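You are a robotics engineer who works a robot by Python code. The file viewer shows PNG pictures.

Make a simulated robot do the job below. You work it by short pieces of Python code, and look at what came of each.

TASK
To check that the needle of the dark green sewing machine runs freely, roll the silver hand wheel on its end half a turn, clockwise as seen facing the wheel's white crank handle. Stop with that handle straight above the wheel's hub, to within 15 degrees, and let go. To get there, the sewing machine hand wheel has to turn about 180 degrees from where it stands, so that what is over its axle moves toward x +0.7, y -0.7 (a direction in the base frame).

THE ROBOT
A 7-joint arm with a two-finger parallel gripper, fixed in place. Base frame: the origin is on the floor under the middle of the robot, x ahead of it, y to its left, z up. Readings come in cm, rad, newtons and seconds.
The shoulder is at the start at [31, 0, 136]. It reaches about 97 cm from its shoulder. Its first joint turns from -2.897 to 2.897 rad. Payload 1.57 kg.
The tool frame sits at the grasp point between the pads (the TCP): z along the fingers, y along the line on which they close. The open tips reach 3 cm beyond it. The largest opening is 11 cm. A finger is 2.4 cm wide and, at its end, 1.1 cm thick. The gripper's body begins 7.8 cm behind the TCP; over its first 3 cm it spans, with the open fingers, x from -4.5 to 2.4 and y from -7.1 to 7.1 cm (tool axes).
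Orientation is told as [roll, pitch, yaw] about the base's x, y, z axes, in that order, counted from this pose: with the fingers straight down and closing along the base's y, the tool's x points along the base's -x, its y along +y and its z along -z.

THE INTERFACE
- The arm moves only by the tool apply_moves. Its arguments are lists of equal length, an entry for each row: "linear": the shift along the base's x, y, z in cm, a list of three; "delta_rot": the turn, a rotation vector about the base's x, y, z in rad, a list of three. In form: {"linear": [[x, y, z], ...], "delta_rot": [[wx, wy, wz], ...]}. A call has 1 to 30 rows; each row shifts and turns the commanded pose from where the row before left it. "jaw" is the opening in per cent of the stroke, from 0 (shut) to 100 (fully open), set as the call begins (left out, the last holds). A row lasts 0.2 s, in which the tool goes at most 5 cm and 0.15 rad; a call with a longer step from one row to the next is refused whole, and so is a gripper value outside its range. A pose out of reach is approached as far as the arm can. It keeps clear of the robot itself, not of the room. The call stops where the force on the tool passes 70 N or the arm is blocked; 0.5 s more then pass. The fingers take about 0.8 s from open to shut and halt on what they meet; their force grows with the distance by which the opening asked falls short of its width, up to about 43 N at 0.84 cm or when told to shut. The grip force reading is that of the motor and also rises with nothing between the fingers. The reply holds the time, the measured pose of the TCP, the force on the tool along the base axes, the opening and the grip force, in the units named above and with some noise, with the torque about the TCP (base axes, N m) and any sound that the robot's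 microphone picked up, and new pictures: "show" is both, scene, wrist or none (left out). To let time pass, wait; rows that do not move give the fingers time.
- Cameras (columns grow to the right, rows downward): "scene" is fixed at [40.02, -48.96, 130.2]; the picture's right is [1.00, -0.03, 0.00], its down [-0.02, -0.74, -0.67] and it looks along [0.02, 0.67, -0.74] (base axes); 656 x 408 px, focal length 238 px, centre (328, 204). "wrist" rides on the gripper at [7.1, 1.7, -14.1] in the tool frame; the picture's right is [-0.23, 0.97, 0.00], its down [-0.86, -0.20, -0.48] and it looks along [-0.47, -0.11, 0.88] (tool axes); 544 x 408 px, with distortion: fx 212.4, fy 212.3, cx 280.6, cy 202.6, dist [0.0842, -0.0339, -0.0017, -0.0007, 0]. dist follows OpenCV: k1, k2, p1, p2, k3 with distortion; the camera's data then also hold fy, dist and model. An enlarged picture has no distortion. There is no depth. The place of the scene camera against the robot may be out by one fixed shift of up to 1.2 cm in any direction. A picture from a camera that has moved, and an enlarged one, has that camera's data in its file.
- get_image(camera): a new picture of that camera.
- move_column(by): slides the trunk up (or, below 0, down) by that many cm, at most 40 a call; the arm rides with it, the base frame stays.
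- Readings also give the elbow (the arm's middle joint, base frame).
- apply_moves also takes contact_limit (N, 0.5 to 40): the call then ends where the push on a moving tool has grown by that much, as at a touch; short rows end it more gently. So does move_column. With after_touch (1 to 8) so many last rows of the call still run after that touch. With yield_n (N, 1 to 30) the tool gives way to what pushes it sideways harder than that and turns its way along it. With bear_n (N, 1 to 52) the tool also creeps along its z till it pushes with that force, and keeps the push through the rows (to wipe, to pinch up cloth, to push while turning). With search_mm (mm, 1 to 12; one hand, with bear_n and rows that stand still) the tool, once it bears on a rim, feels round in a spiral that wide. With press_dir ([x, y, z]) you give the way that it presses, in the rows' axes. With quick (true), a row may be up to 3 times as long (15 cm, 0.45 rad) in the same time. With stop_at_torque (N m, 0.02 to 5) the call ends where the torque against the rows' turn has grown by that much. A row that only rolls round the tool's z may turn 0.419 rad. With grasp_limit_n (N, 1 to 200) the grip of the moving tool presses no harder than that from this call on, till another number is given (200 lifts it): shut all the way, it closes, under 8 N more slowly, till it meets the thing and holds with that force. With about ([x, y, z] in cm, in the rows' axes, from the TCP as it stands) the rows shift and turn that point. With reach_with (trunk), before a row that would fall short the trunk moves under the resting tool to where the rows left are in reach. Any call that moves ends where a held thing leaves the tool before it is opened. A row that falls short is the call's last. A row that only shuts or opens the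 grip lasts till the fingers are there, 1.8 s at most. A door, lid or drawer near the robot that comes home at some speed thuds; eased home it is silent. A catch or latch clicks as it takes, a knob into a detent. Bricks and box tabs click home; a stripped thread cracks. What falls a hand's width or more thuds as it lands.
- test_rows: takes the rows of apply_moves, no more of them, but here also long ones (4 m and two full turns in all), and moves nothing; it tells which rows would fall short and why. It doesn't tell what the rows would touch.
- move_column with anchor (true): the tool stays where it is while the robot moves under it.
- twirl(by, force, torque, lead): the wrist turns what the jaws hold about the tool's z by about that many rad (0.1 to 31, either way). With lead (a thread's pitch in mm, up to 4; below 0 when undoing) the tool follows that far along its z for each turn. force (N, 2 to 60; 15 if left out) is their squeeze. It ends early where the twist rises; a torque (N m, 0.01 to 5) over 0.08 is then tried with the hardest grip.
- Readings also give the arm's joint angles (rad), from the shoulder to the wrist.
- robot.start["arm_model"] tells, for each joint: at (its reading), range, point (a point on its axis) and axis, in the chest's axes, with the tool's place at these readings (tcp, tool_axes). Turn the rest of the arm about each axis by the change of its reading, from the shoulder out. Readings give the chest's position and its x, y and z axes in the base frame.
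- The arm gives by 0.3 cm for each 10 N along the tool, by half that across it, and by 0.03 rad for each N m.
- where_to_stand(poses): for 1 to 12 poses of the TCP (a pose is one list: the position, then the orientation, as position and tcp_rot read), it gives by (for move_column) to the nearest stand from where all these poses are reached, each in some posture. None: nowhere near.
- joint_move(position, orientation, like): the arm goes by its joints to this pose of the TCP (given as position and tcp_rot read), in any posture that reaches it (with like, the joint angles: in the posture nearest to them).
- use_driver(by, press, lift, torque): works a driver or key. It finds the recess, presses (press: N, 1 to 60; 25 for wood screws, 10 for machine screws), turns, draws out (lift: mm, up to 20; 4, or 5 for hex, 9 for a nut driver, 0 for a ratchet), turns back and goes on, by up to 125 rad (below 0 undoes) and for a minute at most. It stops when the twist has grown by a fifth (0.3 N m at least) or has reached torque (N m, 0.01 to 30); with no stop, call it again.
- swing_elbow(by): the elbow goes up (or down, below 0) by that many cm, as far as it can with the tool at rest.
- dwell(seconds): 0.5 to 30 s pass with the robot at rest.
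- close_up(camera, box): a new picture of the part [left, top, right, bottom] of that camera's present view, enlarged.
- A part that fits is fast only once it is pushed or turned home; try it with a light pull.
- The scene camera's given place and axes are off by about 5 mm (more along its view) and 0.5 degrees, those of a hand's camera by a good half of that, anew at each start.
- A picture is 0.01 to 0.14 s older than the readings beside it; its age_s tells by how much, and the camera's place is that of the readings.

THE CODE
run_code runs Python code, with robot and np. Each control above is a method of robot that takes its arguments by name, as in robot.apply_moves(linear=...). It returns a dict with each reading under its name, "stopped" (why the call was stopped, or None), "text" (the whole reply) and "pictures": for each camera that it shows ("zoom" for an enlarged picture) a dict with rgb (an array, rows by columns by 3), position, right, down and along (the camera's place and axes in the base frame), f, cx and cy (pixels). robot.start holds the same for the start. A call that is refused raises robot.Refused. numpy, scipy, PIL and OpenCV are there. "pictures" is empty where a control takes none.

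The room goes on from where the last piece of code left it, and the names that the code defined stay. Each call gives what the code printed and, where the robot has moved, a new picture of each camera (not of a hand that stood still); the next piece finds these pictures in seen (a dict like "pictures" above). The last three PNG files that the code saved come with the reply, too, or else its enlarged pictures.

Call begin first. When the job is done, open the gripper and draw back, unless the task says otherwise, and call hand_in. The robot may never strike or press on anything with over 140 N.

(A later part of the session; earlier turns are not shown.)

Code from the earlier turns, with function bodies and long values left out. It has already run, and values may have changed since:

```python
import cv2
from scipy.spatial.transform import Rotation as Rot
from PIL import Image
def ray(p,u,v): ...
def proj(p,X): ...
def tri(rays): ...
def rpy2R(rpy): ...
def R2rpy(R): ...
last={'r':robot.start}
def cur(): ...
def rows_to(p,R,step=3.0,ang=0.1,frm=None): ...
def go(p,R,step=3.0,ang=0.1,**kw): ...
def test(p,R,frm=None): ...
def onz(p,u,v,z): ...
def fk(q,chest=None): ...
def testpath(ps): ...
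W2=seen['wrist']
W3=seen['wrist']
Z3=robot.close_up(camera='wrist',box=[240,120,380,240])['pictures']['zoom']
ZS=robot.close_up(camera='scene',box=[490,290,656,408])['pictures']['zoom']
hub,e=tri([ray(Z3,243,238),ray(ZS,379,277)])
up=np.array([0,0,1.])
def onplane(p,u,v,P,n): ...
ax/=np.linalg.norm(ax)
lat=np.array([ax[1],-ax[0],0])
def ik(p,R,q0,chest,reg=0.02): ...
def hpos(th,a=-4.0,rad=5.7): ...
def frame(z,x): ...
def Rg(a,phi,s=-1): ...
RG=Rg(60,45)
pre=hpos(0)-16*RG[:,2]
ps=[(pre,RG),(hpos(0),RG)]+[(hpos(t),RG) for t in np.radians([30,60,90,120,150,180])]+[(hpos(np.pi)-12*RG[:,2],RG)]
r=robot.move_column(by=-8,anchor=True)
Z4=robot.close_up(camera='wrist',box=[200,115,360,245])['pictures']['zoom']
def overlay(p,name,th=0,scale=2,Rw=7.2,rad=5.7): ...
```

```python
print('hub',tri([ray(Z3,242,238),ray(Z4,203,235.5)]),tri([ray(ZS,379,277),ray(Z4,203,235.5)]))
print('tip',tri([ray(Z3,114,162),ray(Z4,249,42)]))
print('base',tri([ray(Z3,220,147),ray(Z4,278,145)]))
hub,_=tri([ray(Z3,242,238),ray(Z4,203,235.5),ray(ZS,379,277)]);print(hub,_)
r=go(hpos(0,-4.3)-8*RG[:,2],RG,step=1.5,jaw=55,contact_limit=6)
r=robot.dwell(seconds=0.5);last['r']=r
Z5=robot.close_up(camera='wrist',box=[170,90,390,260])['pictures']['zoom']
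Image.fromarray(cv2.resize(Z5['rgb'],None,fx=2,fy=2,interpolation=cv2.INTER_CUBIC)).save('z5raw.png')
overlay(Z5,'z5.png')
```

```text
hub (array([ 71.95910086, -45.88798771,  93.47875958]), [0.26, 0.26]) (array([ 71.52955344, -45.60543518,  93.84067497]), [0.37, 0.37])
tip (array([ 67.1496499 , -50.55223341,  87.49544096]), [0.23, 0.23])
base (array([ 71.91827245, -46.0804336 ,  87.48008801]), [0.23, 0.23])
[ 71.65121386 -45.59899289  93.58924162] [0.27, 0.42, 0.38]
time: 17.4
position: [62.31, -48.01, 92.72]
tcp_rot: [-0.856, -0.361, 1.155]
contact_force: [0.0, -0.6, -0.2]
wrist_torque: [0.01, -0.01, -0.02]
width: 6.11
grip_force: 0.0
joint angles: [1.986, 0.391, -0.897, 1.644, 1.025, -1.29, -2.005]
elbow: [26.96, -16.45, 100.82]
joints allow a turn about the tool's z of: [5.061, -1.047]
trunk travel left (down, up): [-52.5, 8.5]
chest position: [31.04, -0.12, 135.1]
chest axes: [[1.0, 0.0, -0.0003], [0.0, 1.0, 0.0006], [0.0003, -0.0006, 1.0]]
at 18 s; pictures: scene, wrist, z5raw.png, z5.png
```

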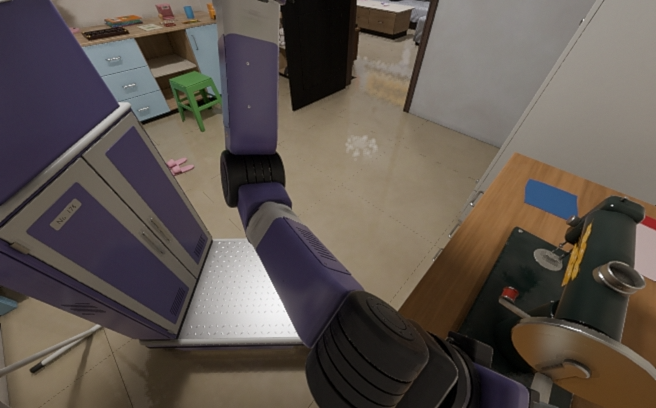

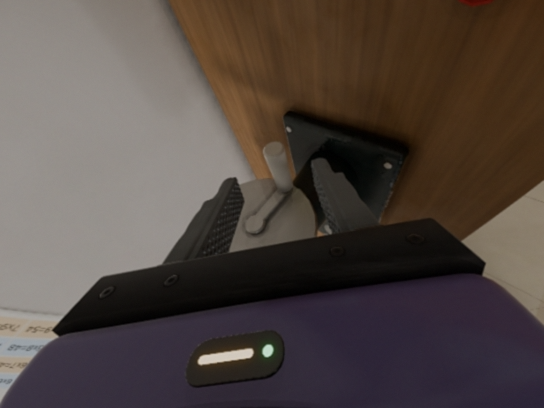

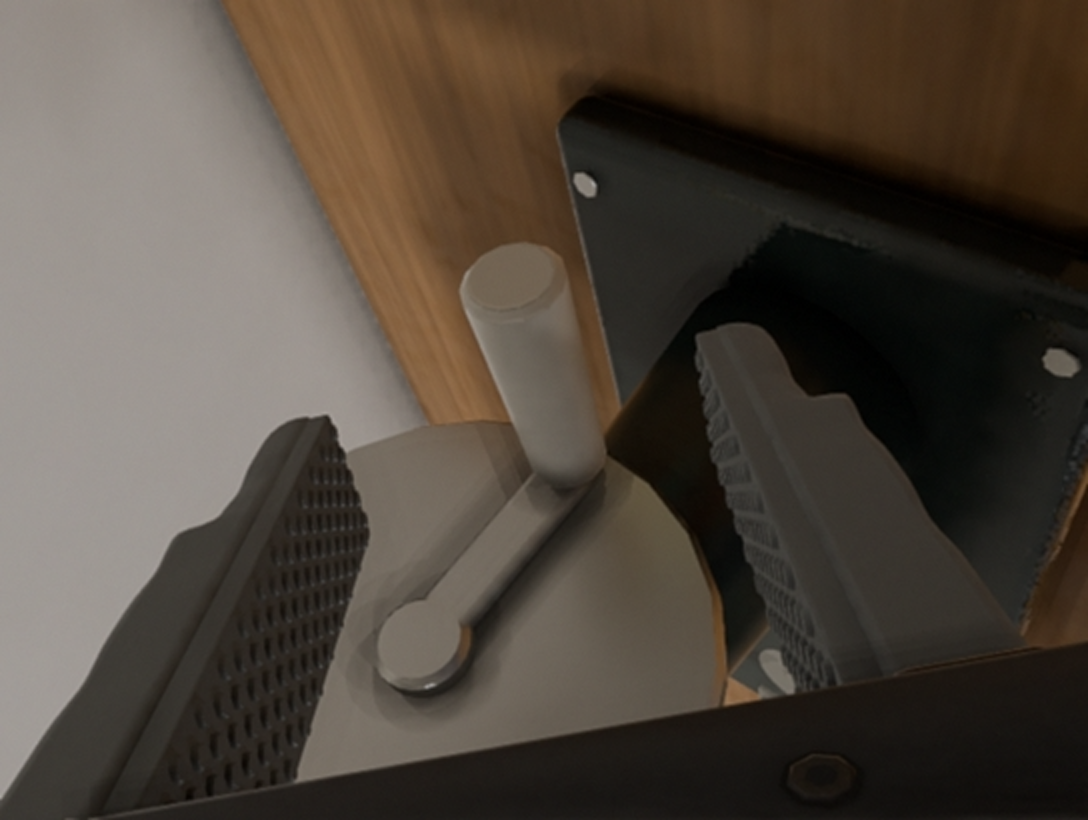

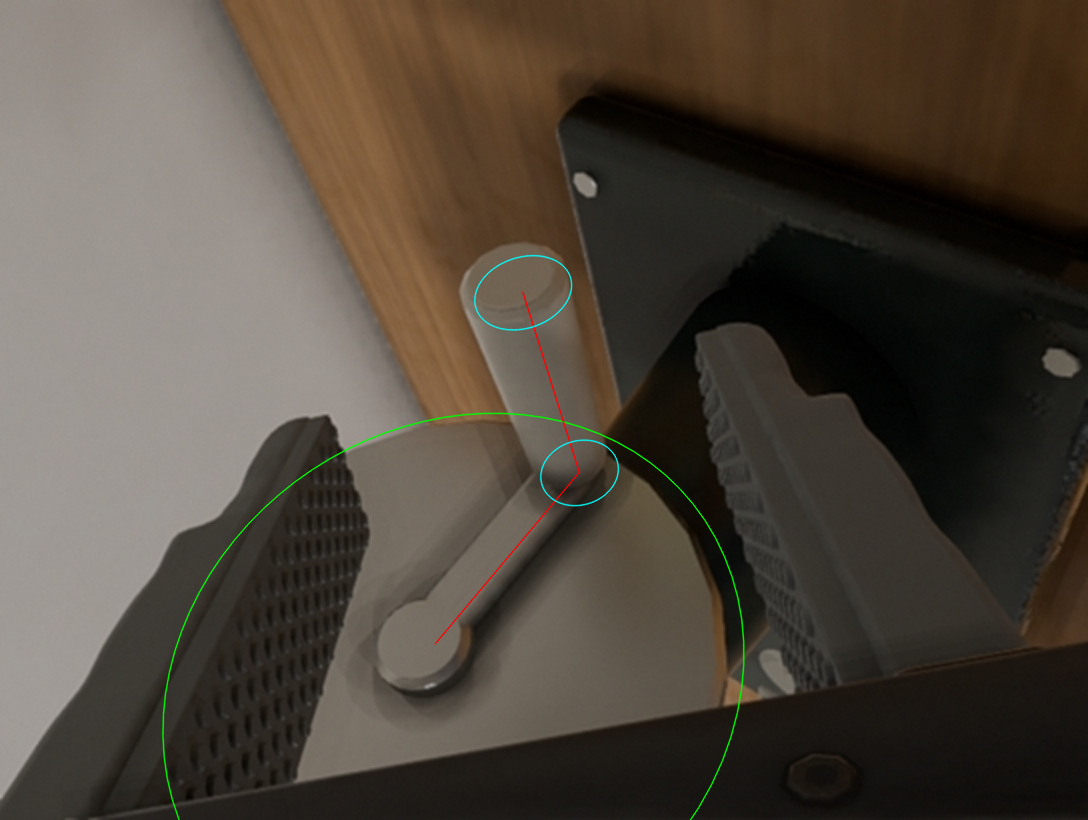

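```python
H,e=tri([ray(Z3,242,238),ray(Z4,203,235.5),ray(Z5,209.5,321.5)]);print('hub',H,e)
T,e=tri([ray(Z3,114,162),ray(Z4,249,42),ray(Z5,256,138.5)]);print('tip',T,e)
B,e=tri([ray(Z3,220,147),ray(Z4,278,145),ray(Z5,284,229)]);print('base',B,e)
for X in (T,B): d=X-H;print(d@ax,d@lat,d[2])
print((B-T)/np.linalg.norm(B-T))
p,R=cur()
for y in (-3.05,3.05):
    for x in (0.6,-0.6,1.2): print(y,x,proj(Z5,p+R@np.array([x,y,3.0]))*2)
print(tri([ray(W3,302,88),ray(W2,308,223),ray(Z5,530,181),ray(Z4,534,97)]),tri([ray(Z3,216,58),ray(Z4,289,12),ray(Z5,292.5,92)]))
```

```text
hub [ 71.85587276 -45.84905229  93.6099317 ] [0.36, 0.18, 0.19]
tip [ 67.10644698 -50.49680019  87.6087315 ] [0.31, 0.16, 0.16]
base [ 71.83419614 -46.02647406  87.60309866] [0.3, 0.17, 0.16]
-6.645177016941833 0.01510606703863182 -6.001200195227696
-0.1393299041578645 0.1119622198772262 -6.006833036637246
[ 0.72661153  0.68704798 -0.00086572]
-3.05 0.6 [[362.3094839  451.95734453]]
-3.05 -0.6 [[382.53850234 510.72176159]]
-3.05 1.2 [[351.72987002 421.22402722]]
3.05 0.6 [[702.79587908 377.95602265]]
3.05 -0.6 [[713.41507139 441.0842487 ]]
3.05 1.2 [[697.23291217 344.88568899]]
(array([ 67.7107921 , -38.38142215,  77.1751784 ]), [0.38, 0.21, 0.18, 0.23]) (array([ 79.25498261, -49.95944327,  77.12090897]), [0.31, 0.17, 0.15])
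at 18 s; pictures: none, as the robot has not moved
```

```python
hub=np.array([71.85,-45.85,93.5]);ax=np.array([0.712,0.702,0]);ax/=np.linalg.norm(ax);lat=np.array([ax[1],-ax[0],0])
def hpos(th,a=-4.0,rad=6.0): return hub+ax*a+Rot.from_rotvec(ax*th).apply(-up*rad)
RG=Rg(60,45)
r=go(hpos(0)-4*RG[:,2],RG,step=1.0,jaw=45,contact_limit=4)
if not r['stopped']: r=go(hpos(0),RG,step=1.0,contact_limit=4)
r=robot.dwell(seconds=0.5);last['r']=r;print(r['text'],hpos(0))
Z6=robot.close_up(camera='wrist',box=[170,110,390,280])['pictures']['zoom']
overlay(Z6,'z6.png',rad=6.0,Rw=7.0)
```

```text
time: 20.6
position: [65.98, -48.19, 89.81]
tcp_rot: [-0.859, -0.356, 1.171]
contact_force: [0.2, -0.3, -0.1]
wrist_torque: [0.01, -0.01, -0.02]
width: 5.0
grip_force: 0.1
joint angles: [1.883, 0.419, -0.897, 1.522, 1.03, -1.18, -2.035]
elbow: [28.64, -17.63, 101.18]
joints allow a turn about the tool's z of: [5.061, -1.047]
trunk travel left (down, up): [-52.5, 8.5]
chest position: [31.04, -0.12, 135.1]
chest axes: [[1.0, 0.0, -0.0003], [0.0, 1.0, 0.0006], [0.0003, -0.0006, 1.0]]
time: 23.2
position: [69.07, -48.62, 87.6]
tcp_rot: [-0.857, -0.359, 1.163]
contact_force: [-0.4, 0.0, 0.0]
wrist_torque: [0.04, -0.01, -0.02]
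width: 5.0
grip_force: 0.0
joint angles: [1.805, 0.457, -0.918, 1.417, 1.045, -1.07, -2.03]
elbow: [29.87, -19.15, 101.8]
joints allow a turn about the tool's z of: [5.236, -1.047]
trunk travel left (down, up): [-52.5, 8.5]
chest position: [31.04, -0.12, 134.96]
chest axes: [[1.0, 0.0, -0.0003], [0.0, 1.0, 0.0006], [0.0003, -0.0006, 1.0]]
time: 23.7
position: [68.92, -48.66, 87.6]
tcp_rot: [-0.857, -0.359, 1.163]
contact_force: [0.9, -0.1, -0.3]
mean force: [0.14, -0.29, 0.09]
wrist_torque: [-0.03, 0.0, -0.03]
width: 5.0
grip_force: 0.2
joint angles: [1.803, 0.459, -0.916, 1.414, 1.047, -1.068, -2.03]
elbow: [29.59, -19.09, 101.72]
trunk travel left (down, up): [-52.5, 8.5]
chest position: [31.04, -0.13, 134.96]
chest axes: [[1.0, 0.0, -0.0004], [0.0, 1.0, 0.0006], [0.0004, -0.0006, 1.0]] [ 69.00164108 -48.65835387  87.5       ]
at 24 s; pictures: scene, wrist, z6.png
```

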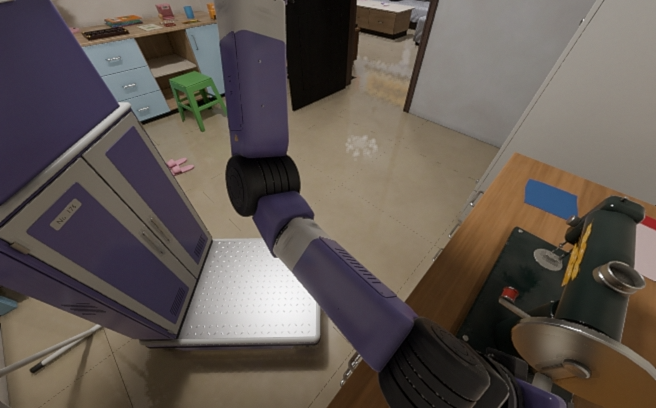

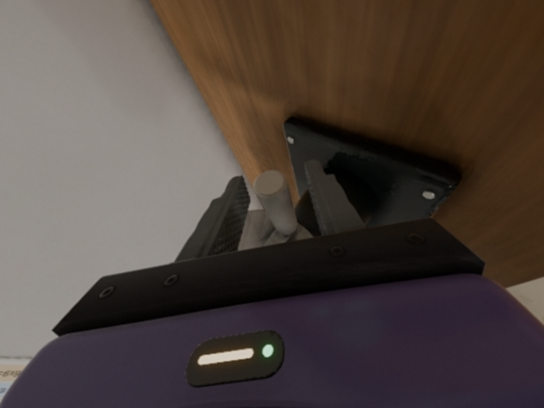

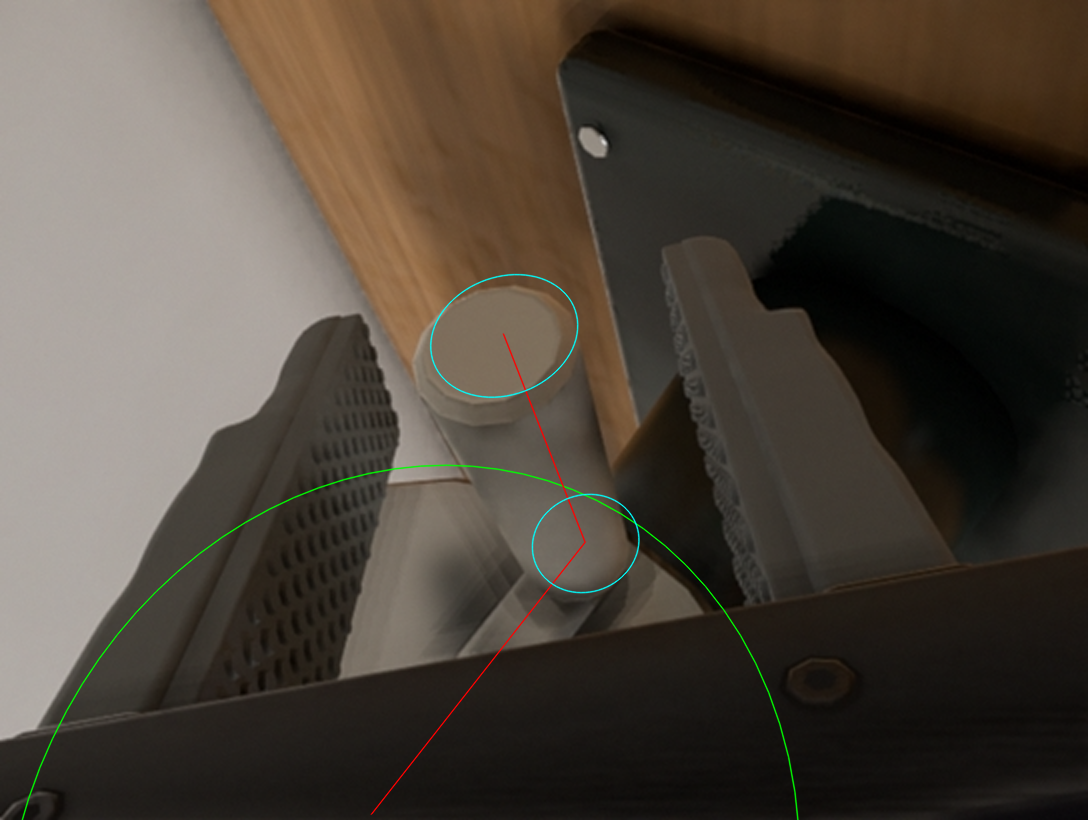

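```python
Z0=[[0,0,0]]
r=robot.apply_moves(linear=Z0*6,delta_rot=Z0*6,jaw=0,grasp_limit_n=10);last['r']=r;print(r['text'])
r=robot.dwell(seconds=0.8);last['r']=r;print(r['text'])
def state(r):
    p=np.array(r['position']);d=p-hub
    th=np.arctan2(-d@lat,-d[2]);th=th+2*np.pi if th<-1 else th
    F=np.array(r.get('mean force',r['contact_force']));rv=Rot.from_rotvec(ax*th).apply(-up);tv=np.cross(ax,rv)
    print('th %.1f rad %.2f axial %.2f | Ft %.1f Fr %.1f Fa %.1f | Tax %.2f w %.2f g %.1f'%(np.degrees(th),np.hypot(d@lat,d[2]),d@ax,F@tv,F@rv,F@ax,np.array(r['wrist_torque'])@ax,r['width'],r['grip_force']),r['stopped'],r.get('sound',''))
    return th
state(r)
def arc(t0,t1,dphi=0,step=3,**kw):
    n=int(np.ceil(abs(t1-t0)/step));ts=np.radians(np.linspace(t0,t1,n+1))
    P=np.array([hpos(t) for t in ts]);L=np.diff(P,axis=0).tolist();W=[list(ax*np.radians(dphi)/n)]*n
    r=robot.apply_moves(linear=L,delta_rot=W,**kw);last['r']=r;state(r)
    if 'hear' in r['text'] or 'sound' in r['text'] or r['stopped']: print(r['text'])
    r2=robot.dwell(seconds=0.5);last['r']=r2;state(r2);return r
if np.linalg.norm(r['mean force'])<6 and r['width']>1.5:
    r=arc(0,15,contact_limit=12)
```

```text
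time: 27.1
position: [68.88, -48.64, 87.58]
tcp_rot: [-0.853, -0.361, 1.164]
contact_force: [-2.1, -1.4, 0.0]
mean force: [-0.97, -0.17, -0.06]
wrist_torque: [-0.01, -0.03, 0.0]
width: 2.14
grip_force: 7.7
joint angles: [1.801, 0.459, -0.915, 1.414, 1.047, -1.073, -2.026]
elbow: [29.71, -19.58, 101.75]
joints allow a turn about the tool's z of: [5.236, -1.047]
trunk travel left (down, up): [-52.5, 8.5]
chest position: [31.03, -0.13, 134.97]
chest axes: [[1.0, 0.0, -0.0003], [0.0, 1.0, 0.0007], [0.0003, -0.0007, 1.0]]
time: 27.9
position: [68.88, -48.65, 87.58]
tcp_rot: [-0.853, -0.361, 1.164]
contact_force: [-3.2, -0.7, 0.0]
mean force: [-2.33, -1.17, 0.05]
wrist_torque: [-0.01, -0.04, 0.02]
width: 2.14
grip_force: 7.6
joint angles: [1.801, 0.459, -0.915, 1.414, 1.047, -1.073, -2.026]
elbow: [29.71, -19.58, 101.75]
trunk travel left (down, up): [-52.5, 8.5]
chest position: [31.03, -0.13, 134.97]
chest axes: [[1.0, 0.0, -0.0003], [0.0, 1.0, 0.0007], [0.0003, -0.0007, 1.0]]
th 0.9 rad 5.92 axial -4.08 | Ft 0.8 Fr -0.0 Fa -2.5 | Tax -0.04 w 2.14 g 7.6 None 
th 14.5 rad 5.94 axial -3.95 | Ft -2.4 Fr -2.7 Fa 1.4 | Tax 0.07 w 2.14 g 7.2 None 
th 14.5 rad 5.94 axial -3.95 | Ft -1.8 Fr -2.5 Fa 1.5 | Tax 0.03 w 2.14 g 8.2 None
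at 30 s; pictures: scene, wrist
```

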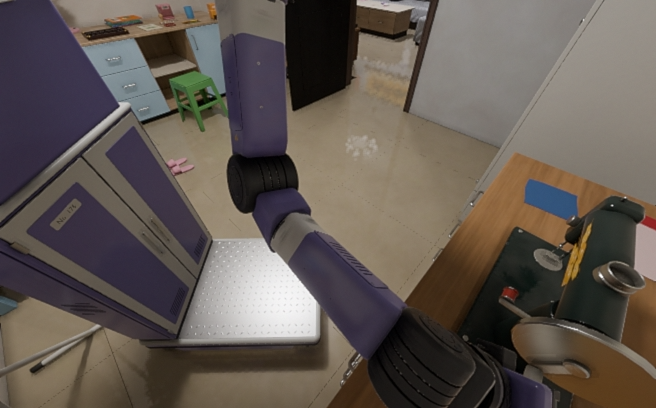

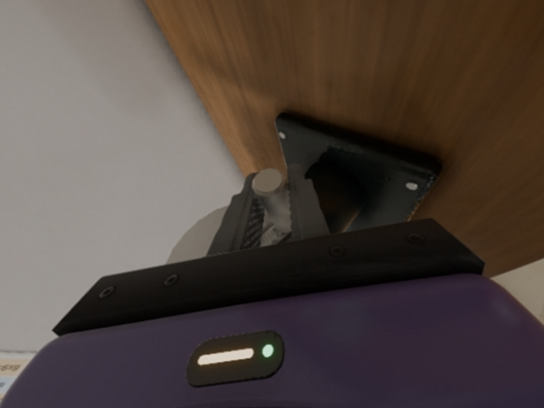

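```python
for a,b in ((15,30),(30,45),(45,60)):
    r=arc(a,b,contact_limit=12)
    if r['stopped'] or np.linalg.norm(last['r']['mean force'])>10: break
Z7=robot.close_up(camera='wrist',box=[170,110,390,280])['pictures']['zoom']
overlay(Z7,'z7.png',th=np.radians(b),rad=6.0,Rw=7.0)
```

```text
th 29.6 rad 5.77 axial -4.11 | Ft -1.6 Fr -5.0 Fa 1.2 | Tax 0.06 w 2.14 g 7.8 None 
th 29.7 rad 5.77 axial -4.11 | Ft -2.5 Fr -3.5 Fa 1.2 | Tax 0.06 w 2.14 g 7.9 None 
th 44.8 rad 5.92 axial -3.98 | Ft -2.2 Fr -3.2 Fa 0.6 | Tax 0.01 w 2.11 g 6.7 None 
th 44.8 rad 5.91 axial -3.98 | Ft -1.7 Fr -2.6 Fa 0.8 | Tax 0.02 w 2.11 g 7.1 None 
th 61.4 rad 6.01 axial -4.17 | Ft -2.8 Fr 5.3 Fa -0.9 | Tax 0.09 w 2.13 g 9.4 None 
th 61.4 rad 6.00 axial -4.17 | Ft -2.8 Fr 5.4 Fa -0.6 | Tax 0.08 w 2.13 g 9.9 None
at 36 s; pictures: scene, wrist, z7.png
```

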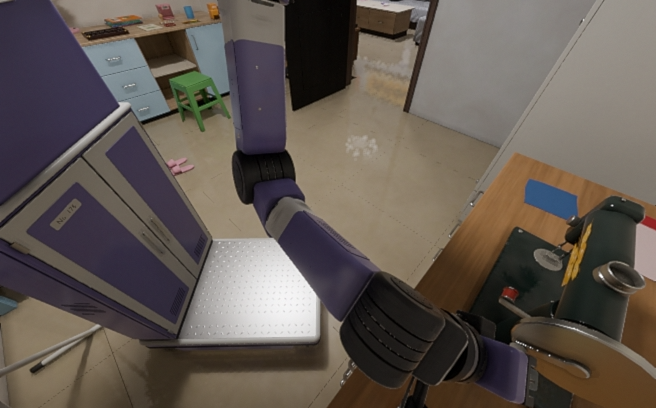

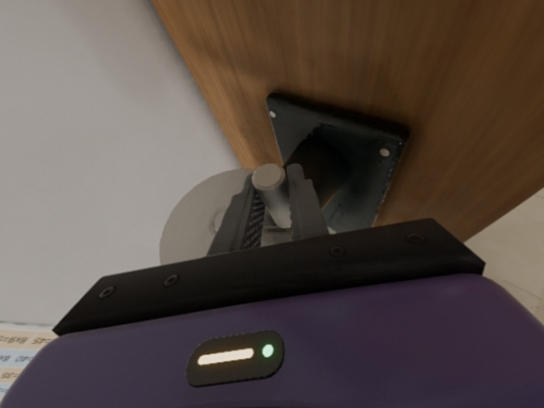

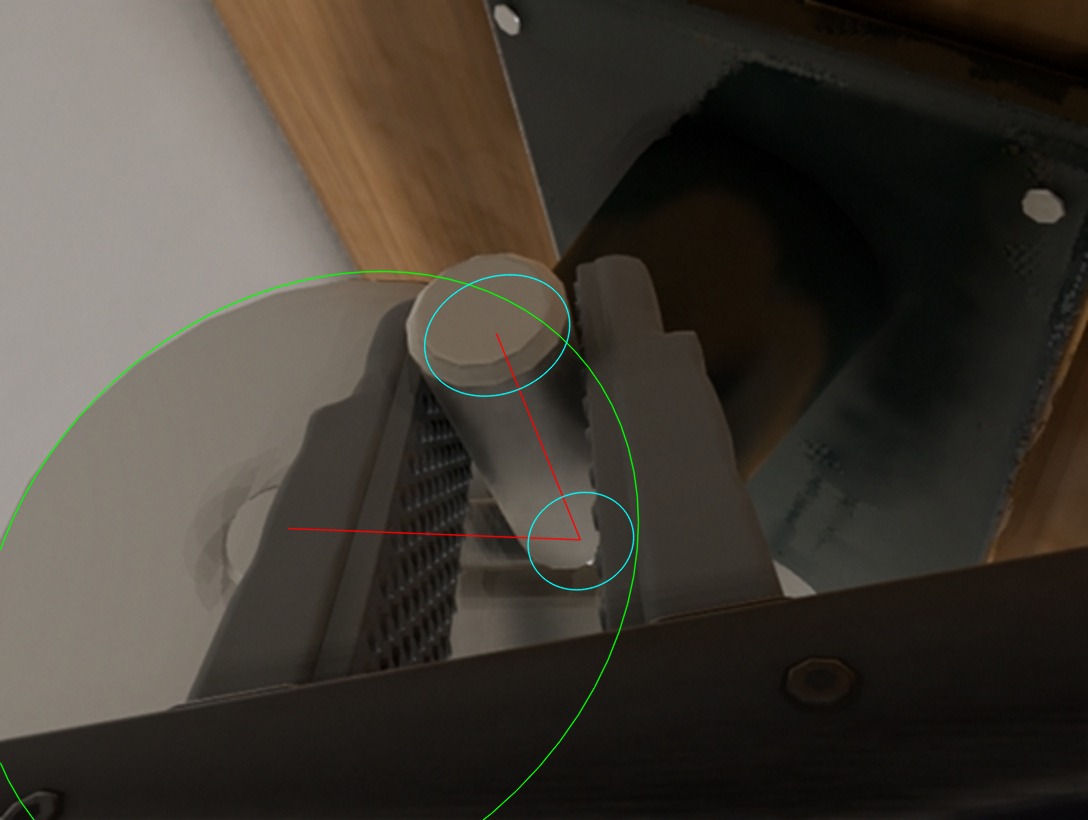

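```python
def ease(th,k=0.015):
    F=np.array(last['r']['mean force']);rv=Rot.from_rotvec(ax*np.radians(th)).apply(-up)
    fr=F@rv
    if abs(fr)>4:
        d=rv*np.clip(k*fr,-0.2,0.2)
        robot.apply_moves(linear=[list(d)],delta_rot=Z0);last['r']=robot.dwell(seconds=0.5);print('eased');state(last['r'])
ease(60)
for a,b in ((60,75),(75,90),(90,105),(105,120)):
    r=arc(a,b,contact_limit=12)
    if r['stopped'] or np.linalg.norm(last['r']['mean force'])>13: break
    ease(b)
Z8=robot.close_up(camera='wrist',box=[170,110,390,280])['pictures']['zoom']
overlay(Z8,'z8.png',th=np.radians(b),rad=6.0,Rw=7.0)
```

```text
eased
th 61.2 rad 6.01 axial -4.17 | Ft 0.1 Fr 2.5 Fa 0.4 | Tax 0.02 w 2.13 g 10.2 None 
th 75.2 rad 6.23 axial -3.97 | Ft -2.7 Fr 6.8 Fa -1.0 | Tax 0.07 w 2.12 g 8.4 None 
th 75.2 rad 6.23 axial -3.97 | Ft -2.4 Fr 7.8 Fa -1.3 | Tax 0.06 w 2.10 g 7.5 None 
eased
th 76.6 rad 6.31 axial -4.10 | Ft -1.0 Fr 4.4 Fa -1.9 | Tax 0.06 w 2.10 g 7.9 None 
th 89.0 rad 6.40 axial -4.11 | Ft 1.2 Fr 1.8 Fa 0.8 | Tax -0.07 w 2.11 g 9.2 stopped in row 5: the force on the tool changed by as much as was asked; the commanded pose now lies on the row's line, as far along as the tool got 
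time: 41.0
position: [64.43, -44.18, 93.39]
tcp_rot: [-0.847, -0.366, 1.158]
contact_force: [-0.7, 1.8, 1.2]
wrist_torque: [-0.06, -0.04, 0.02]
width: 2.11
grip_force: 9.2
joint angles: [1.997, 0.323, -0.939, 1.766, 0.948, -1.325, -1.922]
elbow: [27.86, -14.3, 99.69]
joints allow a turn about the tool's z of: [5.061, -4.887]
trunk travel left (down, up): [-52.5, 8.5]
chest position: [31.1, -0.02, 134.93]
chest axes: [[1.0, 0.0, -0.0003], [0.0, 1.0, 0.0004], [0.0003, -0.0004, 1.0]]
stopped in row 5: the force on the tool changed by as much as was asked; the commanded pose now lies on the row's line, as far along as the tool got
th 88.8 rad 6.40 axial -4.11 | Ft 1.3 Fr 1.7 Fa 0.4 | Tax -0.04 w 2.11 g 9.6 None
at 42 s; pictures: scene, wrist, z8.png
```

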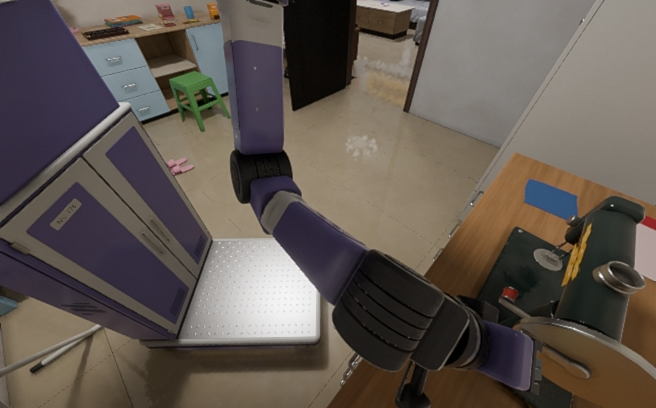

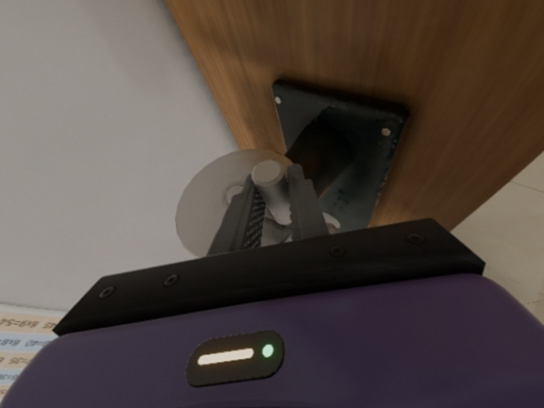

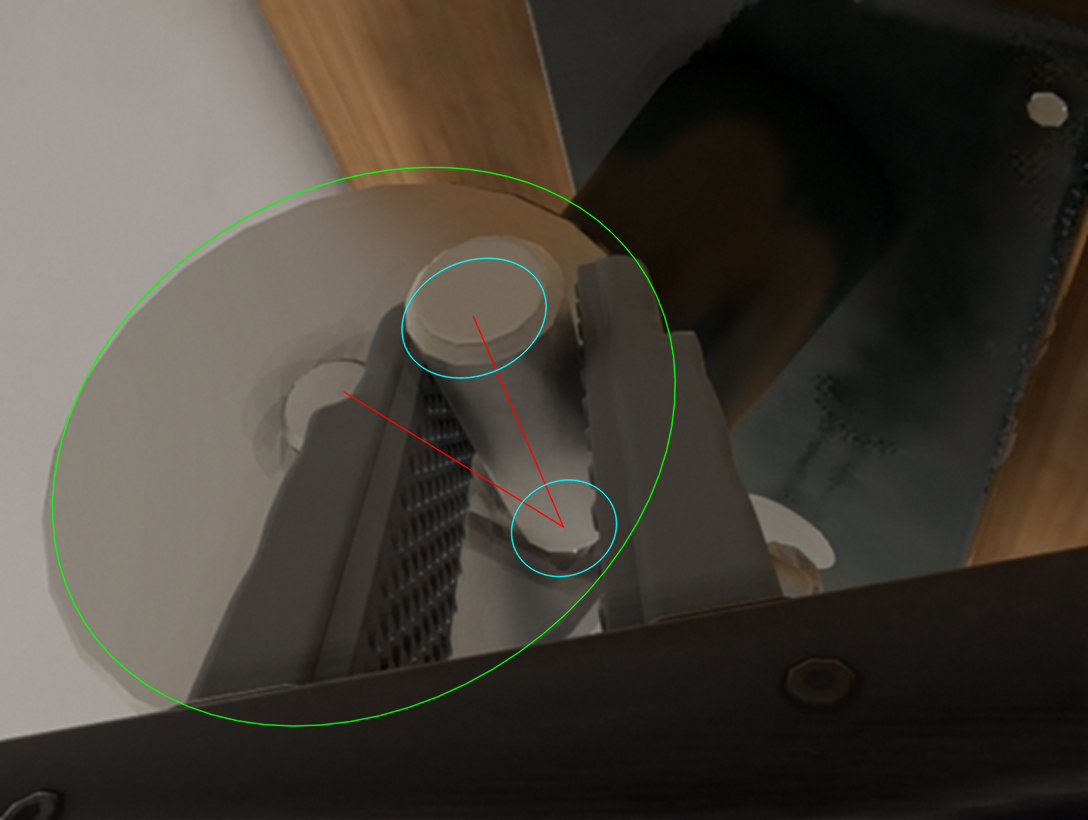

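```python
r=robot.apply_moves(linear=Z0*5,delta_rot=Z0*5,jaw=25);last['r']=r;state(r)
p,R=cur()
# re-centre along the fingers only
n=(lat-up)/np.sqrt(2)
r=go(p+n*0.7,RG,step=0.3,contact_limit=8);state(r)
last['r']=robot.dwell(seconds=0.5);th=np.degrees(state(last['r']))
Z9=robot.close_up(camera='wrist',box=[170,110,390,280])['pictures']['zoom']
overlay(Z9,'z9.png',th=np.radians(th),rad=6.0,Rw=7.0)
testpath([(hpos(np.radians(t)),Rg(60,45+(t-90)/3)) for t in (90,120,150,180)]+[(hpos(np.pi)-12*Rg(60,75)[:,2],Rg(60,75))])
```

```text
th 88.8 rad 6.40 axial -4.10 | Ft 0.3 Fr 0.3 Fa 0.0 | Tax -0.04 w 2.96 g 0.1 None 
time: 44.6
position: [64.75, -44.52, 92.73]
tcp_rot: [-0.856, -0.364, 1.161]
contact_force: [1.0, 0.3, 0.9]
wrist_torque: [0.03, 0.02, -0.04]
width: 2.81
grip_force: 0.1
joint angles: [1.986, 0.325, -0.935, 1.74, 0.955, -1.299, -1.941]
elbow: [28.06, -14.44, 99.37]
joints allow a turn about the tool's z of: [5.061, -4.887]
trunk travel left (down, up): [-52.5, 8.5]
chest position: [31.1, -0.03, 134.92]
chest axes: [[1.0, 0.0, -0.0003], [0.0, 1.0, 0.0005], [0.0003, -0.0005, 1.0]]
th 82.6 rad 5.98 axial -4.12 | Ft 0.8 Fr -0.6 Fa 0.9 | Tax 0.04 w 2.81 g 0.1 None 
th 82.7 rad 5.99 axial -4.12 | Ft -0.2 Fr -0.2 Fa -0.0 | Tax 0.01 w 2.81 g 0.0 None 
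6 every row is in reach
at 45 s; pictures: scene, wrist, z9.png
```

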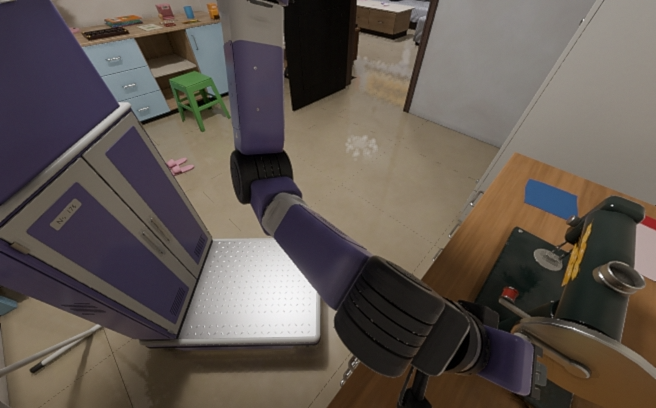

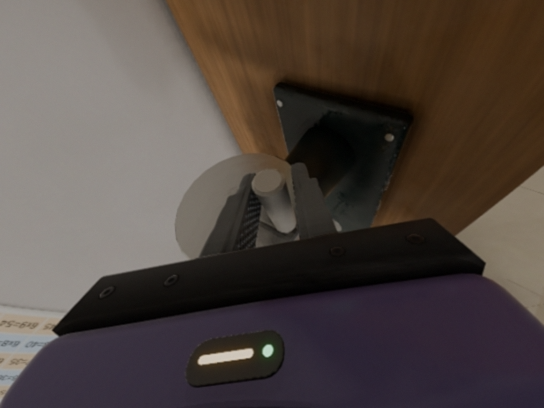

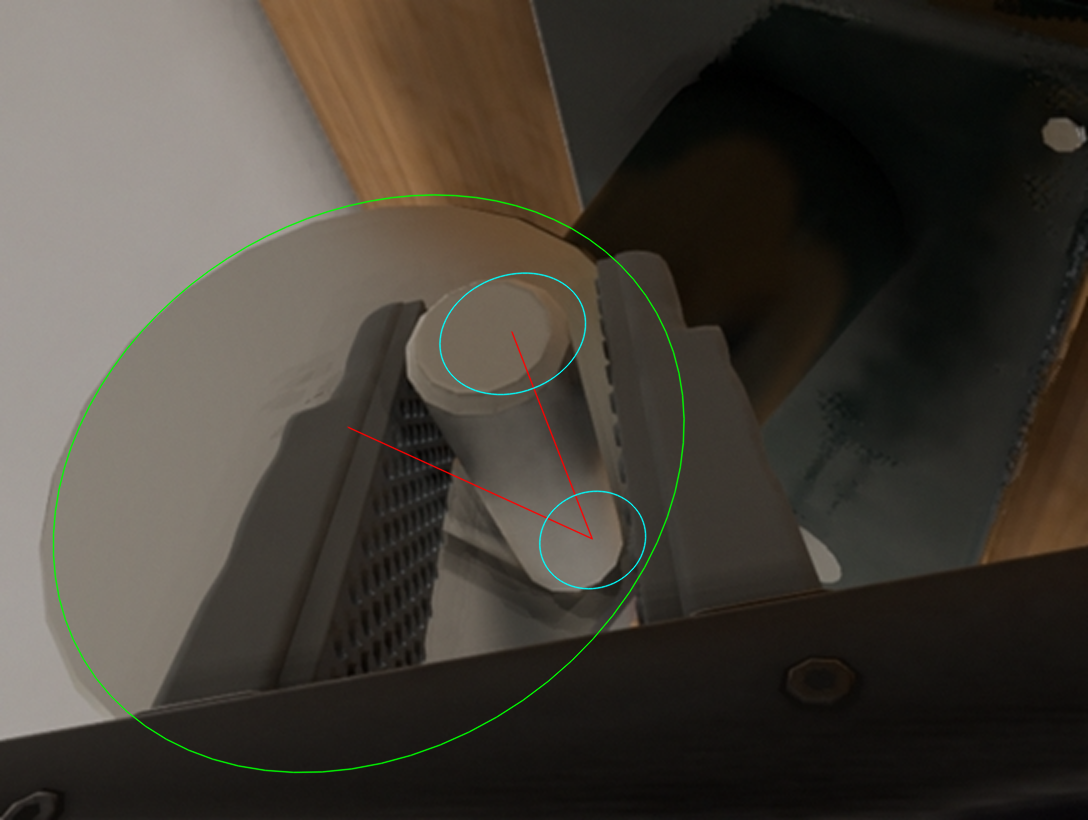

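```python
for a,b,dp in ((83,105,0),(105,130,0),(130,150,12)):
    r=arc(a,b,dphi=dp,contact_limit=10)
    if r['stopped'] or np.linalg.norm(last['r']['mean force'])>10: break
th=np.degrees(state(last['r']))
Z10=robot.close_up(camera='wrist',box=[170,90,390,260])['pictures']['zoom']
overlay(Z10,'z10.png',th=np.radians(th),rad=6.0,Rw=7.0)
```

```text
th 105.6 rad 6.06 axial -3.97 | Ft -1.7 Fr 3.6 Fa 0.0 | Tax 0.05 w 2.83 g 1.6 None 
th 105.6 rad 6.06 axial -3.97 | Ft -2.3 Fr 3.5 Fa -0.2 | Tax 0.02 w 2.83 g 1.8 None 
th 131.2 rad 6.05 axial -4.15 | Ft -0.7 Fr -0.6 Fa 0.3 | Tax -0.02 w 2.81 g 0.7 None 
th 131.3 rad 6.00 axial -4.16 | Ft -1.3 Fr 0.5 Fa 0.0 | Tax 0.01 w 2.81 g 0.3 None 
th 152.0 rad 6.06 axial -4.11 | Ft -1.2 Fr -0.2 Fa 0.3 | Tax 0.01 w 2.79 g 0.6 None 
th 152.0 rad 6.04 axial -4.09 | Ft -0.7 Fr 0.2 Fa 0.5 | Tax -0.02 w 2.79 g 0.3 None 
th 152.0 rad 6.04 axial -4.09 | Ft -0.7 Fr 0.2 Fa 0.5 | Tax -0.02 w 2.79 g 0.3 None
at 53 s; pictures: scene, wrist, z10.png
```

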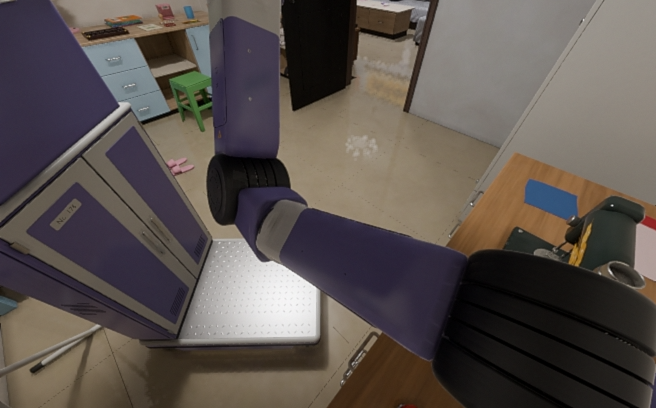

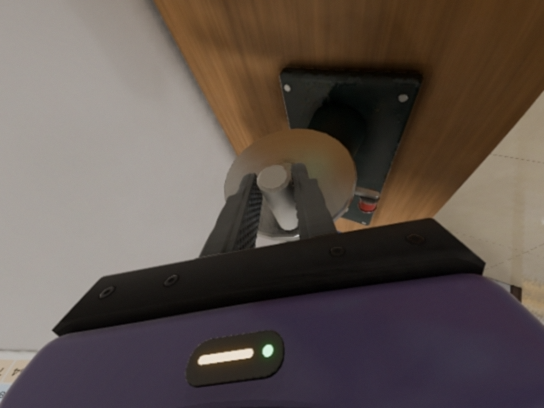

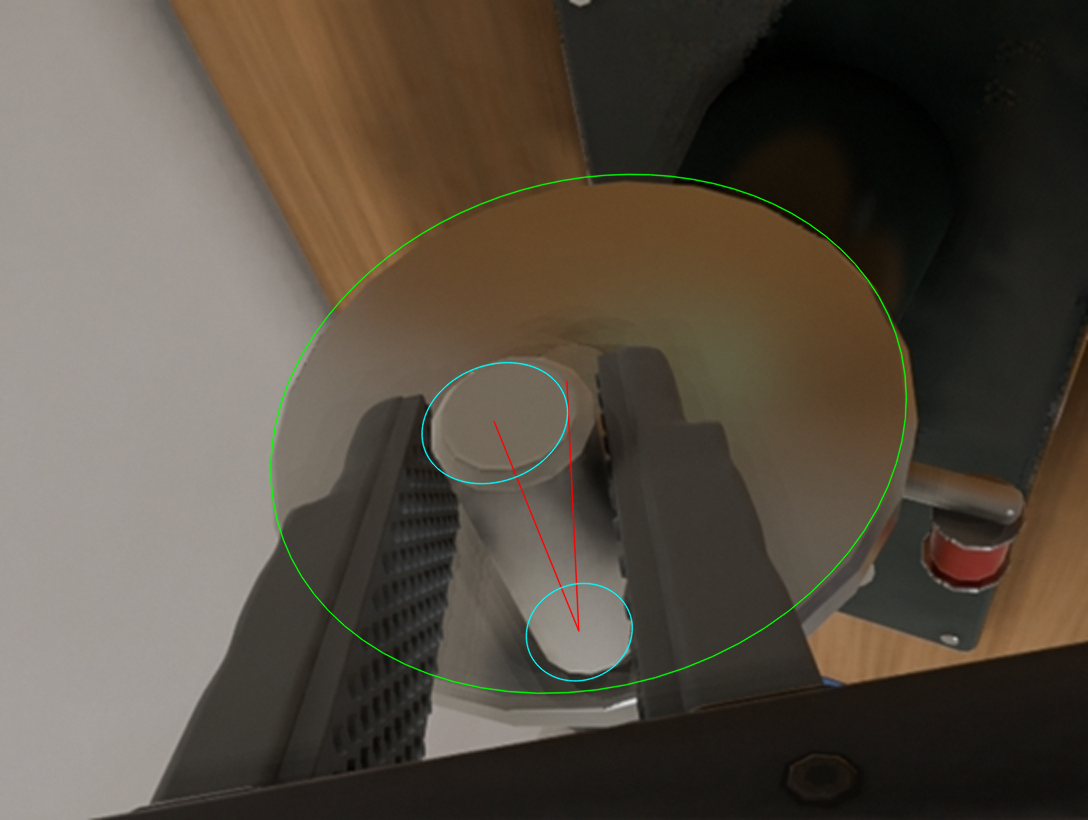

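```python
r=arc(152,170,contact_limit=10)
th=np.degrees(state(last['r']))
if not r['stopped']: r=arc(th,183,contact_limit=10)
th=np.degrees(state(last['r']));print(last['r']['text'])
Z11=robot.close_up(camera='wrist',box=[170,90,390,260])['pictures']['zoom']
overlay(Z11,'z11.png',th=np.pi,rad=6.0,Rw=7.0)
```

```text
th 168.1 rad 6.08 axial -4.19 | Ft -0.3 Fr 0.2 Fa -0.5 | Tax 0.00 w 2.79 g 0.5 None 
th 168.5 rad 6.03 axial -4.18 | Ft -0.2 Fr -0.3 Fa -0.2 | Tax 0.05 w 2.79 g 1.1 None 
th 168.5 rad 6.03 axial -4.18 | Ft -0.2 Fr -0.3 Fa -0.2 | Tax 0.05 w 2.79 g 1.1 None 
th 183.6 rad 5.95 axial -4.13 | Ft -0.6 Fr -1.4 Fa -0.6 | Tax -0.03 w 2.82 g 1.4 None 
th 183.5 rad 5.98 axial -4.11 | Ft -0.4 Fr -1.3 Fa 0.0 | Tax 0.01 w 2.79 g 0.9 None 
th 183.5 rad 5.98 axial -4.11 | Ft -0.4 Fr -1.3 Fa 0.0 | Tax 0.01 w 2.79 g 0.9 None 
time: 56.7
position: [69.18, -48.99, 99.47]
tcp_rot: [-0.643, -0.433, 1.078]
contact_force: [-0.9, 0.4, -1.4]
mean force: [-0.29, 0.32, -1.27]
wrist_torque: [0.05, -0.03, 0.02]
width: 2.79
grip_force: 0.9
joint angles: [1.73, 0.679, -0.878, 1.566, 1.051, -1.396, -1.607]
elbow: [29.88, -26.04, 106.65]
trunk travel left (down, up): [-52.5, 8.5]
chest position: [31.08, -0.12, 134.91]
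chest axes: [[1.0, 0.0, -0.0004], [0.0, 1.0, 0.0008], [0.0004, -0.0008, 1.0]]
at 57 s; pictures: scene, wrist, z11.png
```

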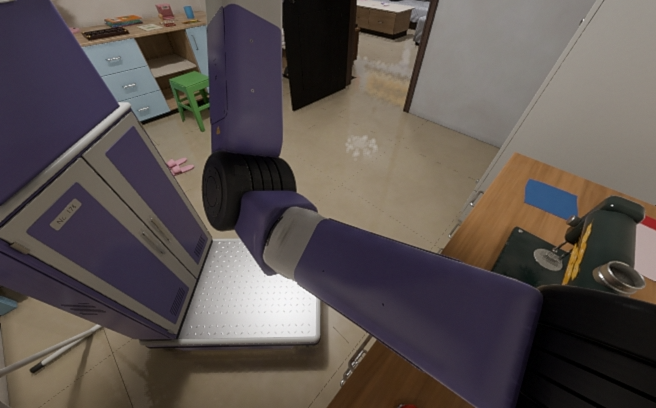

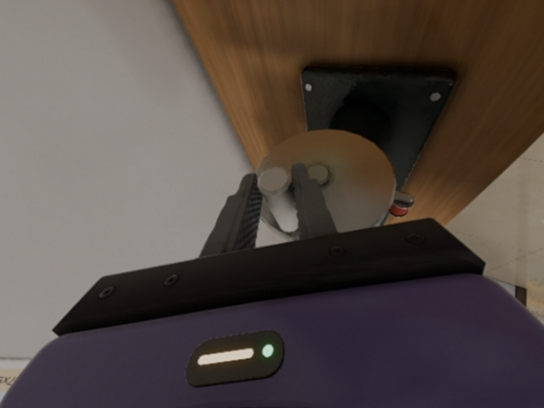

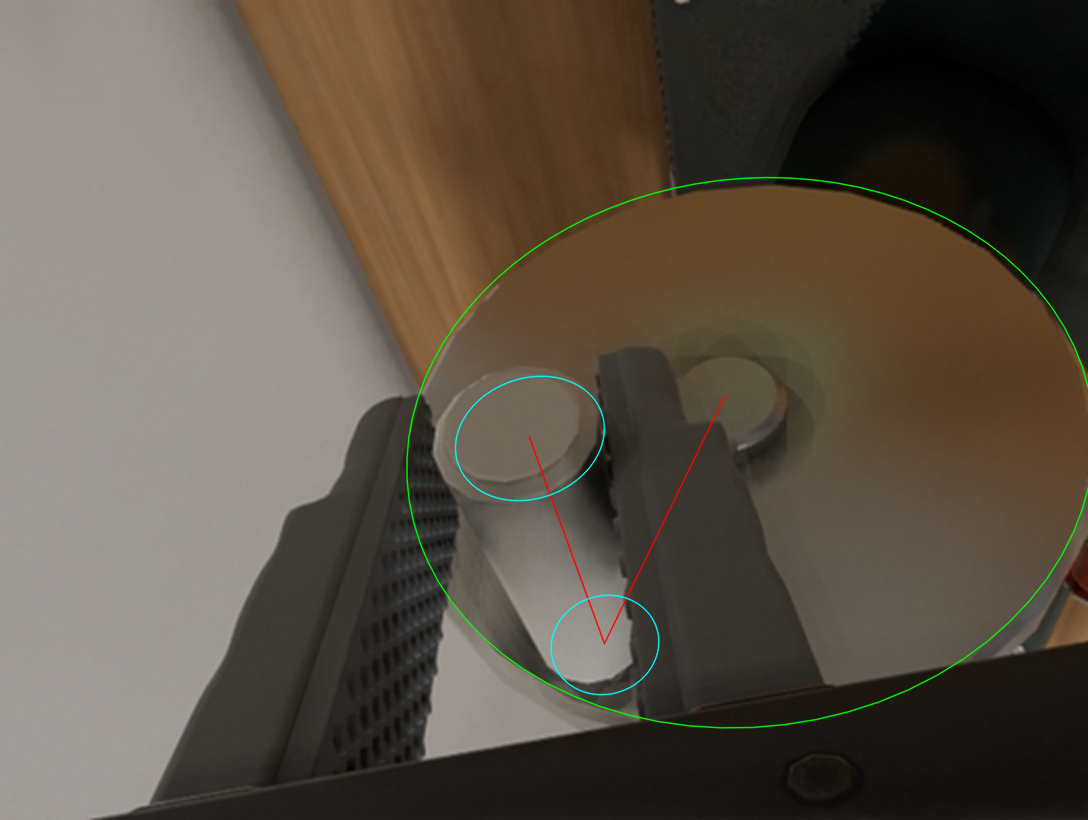

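```python
r=robot.apply_moves(linear=Z0*4,delta_rot=Z0*4,jaw=70);last['r']=r
p,R=cur()
r=go(p-ax*7.5,R,step=1.0,contact_limit=5)
if not r['stopped']:
    r=go(hub-ax*14-lat*10+up*5,Rg(55,35),step=1.5,ang=0.06,jaw=100,contact_limit=6)
last['r']=robot.dwell(seconds=3)
Z12=robot.close_up(camera='wrist',box=[180,90,400,260])['pictures']['zoom']
overlay(Z12,'z12.png',th=np.pi,rad=6.0,Rw=7.0)
```

```text
time: 61.8
position: [63.72, -54.21, 99.56]
tcp_rot: [-0.644, -0.433, 1.078]
contact_force: [-0.3, 1.2, 1.0]
wrist_torque: [-0.04, 0.01, 0.0]
width: 7.75
grip_force: 0.0
joint angles: [1.777, 0.738, -0.819, 1.426, 1.134, -1.429, -1.763]
elbow: [28.26, -27.33, 108.45]
joints allow a turn about the tool's z of: [5.061, -1.222]
trunk travel left (down, up): [-52.5, 8.5]
chest position: [31.07, -0.13, 134.92]
chest axes: [[1.0, 0.0, -0.0003], [0.0, 1.0, 0.0008], [0.0003, -0.0008, 1.0]]
time: 66.4
position: [54.82, -48.61, 98.52]
tcp_rot: [-1.047, -0.335, 1.3]
contact_force: [0.5, 0.0, 1.0]
wrist_torque: [0.04, -0.01, 0.02]
width: 11.01
grip_force: 0.0
joint angles: [2.124, 0.37, -0.78, 1.716, 1.244, -1.445, -2.224]
elbow: [24.86, -15.06, 100.46]
joints allow a turn about the tool's z of: [5.236, -0.698]
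trunk travel left (down, up): [-52.5, 8.5]
chest position: [31.06, -0.09, 134.89]
chest axes: [[1.0, 0.0, -0.0002], [0.0, 1.0, 0.0005], [0.0002, -0.0005, 1.0]]
at 69 s; pictures: scene, wrist, z12.png
```

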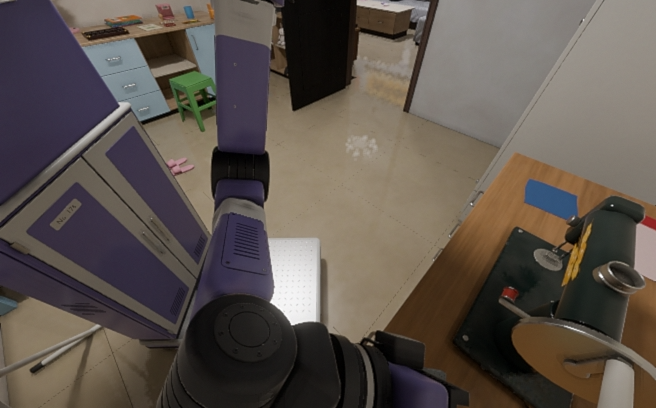

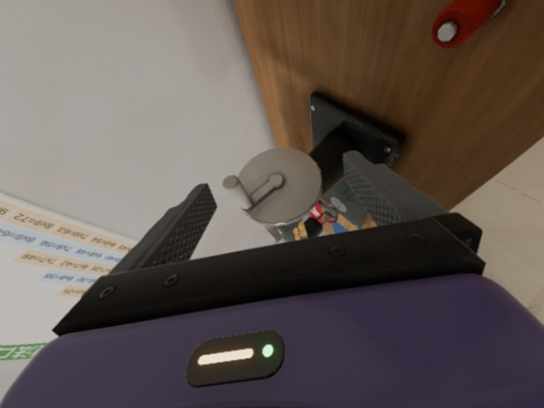

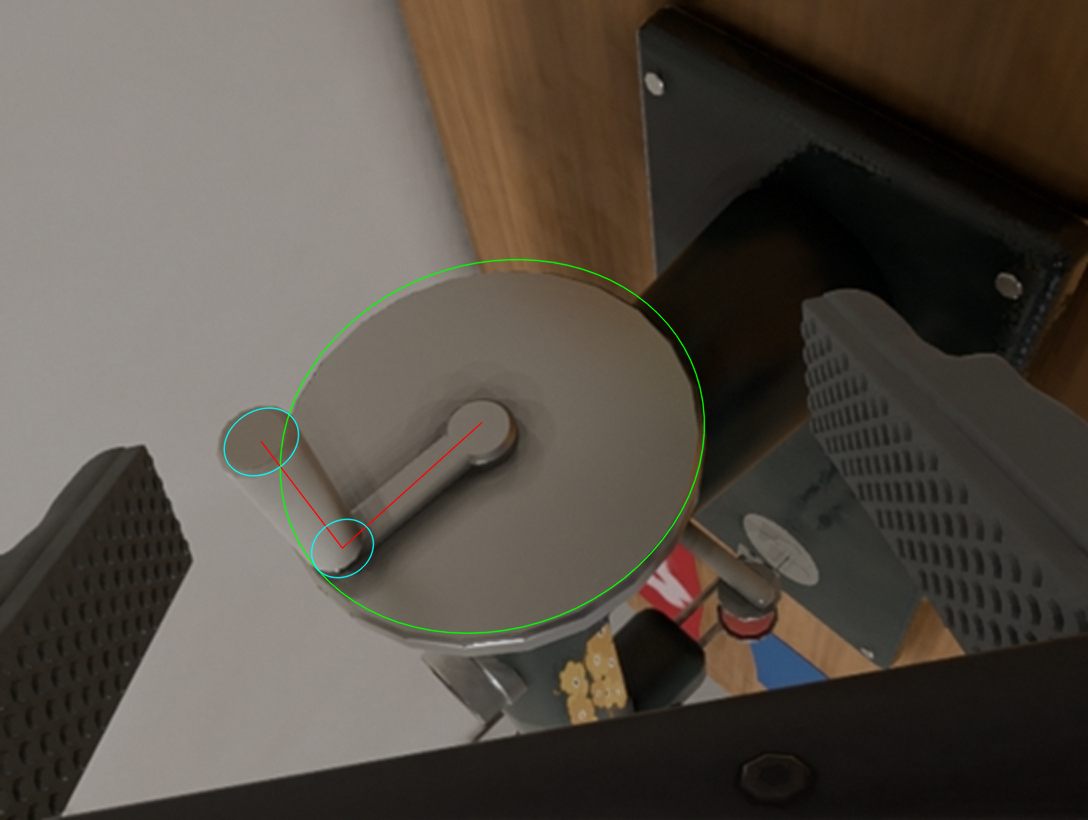

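```python
h=onplane(Z12,239,215,hub,ax);t=onplane(Z12,127,218.5,hub-ax*6.65,ax);d=t-h
print('angle from vertical',np.degrees(np.arctan2(d@lat,d[2])),'radius',np.hypot(d@lat,d[2]))
tgt=([49,-32,101],rpy2R([0,-0.85,-0.6]))
r=robot.move_column(by=8,anchor=True);last['r']=r
testpath([tgt])
r=go(*tgt,step=2,ang=0.08)
last['r']=robot.dwell(seconds=3)
Z13=robot.close_up(camera='wrist',box=[240,120,380,240])['pictures']['zoom']
overlay(Z13,'z13.png',th=np.pi,rad=6.0,Rw=7.0)
```

```text
angle from vertical 2.5095618496344314 radius 5.783896884402777
7 every row is in reach
time: 75.7
position: [49.0, -31.99, 101.23]
tcp_rot: [-0.013, -0.85, -0.587]
contact_force: [0.3, 0.7, -0.3]
wrist_torque: [0.04, 0.0, 0.03]
width: 11.01
grip_force: 0.0
joint angles: [2.375, -0.518, -0.634, 2.393, 0.499, -1.637, -1.141]
elbow: [44.42, 9.65, 108.32]
joints allow a turn about the tool's z of: [4.538, -2.094]
trunk travel left (down, up): [-60.5, 0.5]
chest position: [31.13, -0.04, 142.9]
chest axes: [[1.0, 0.0, -0.0004], [0.0, 1.0, -0.0001], [0.0004, 0.0001, 1.0]]
at 79 s; pictures: scene, wrist, z13.png
```

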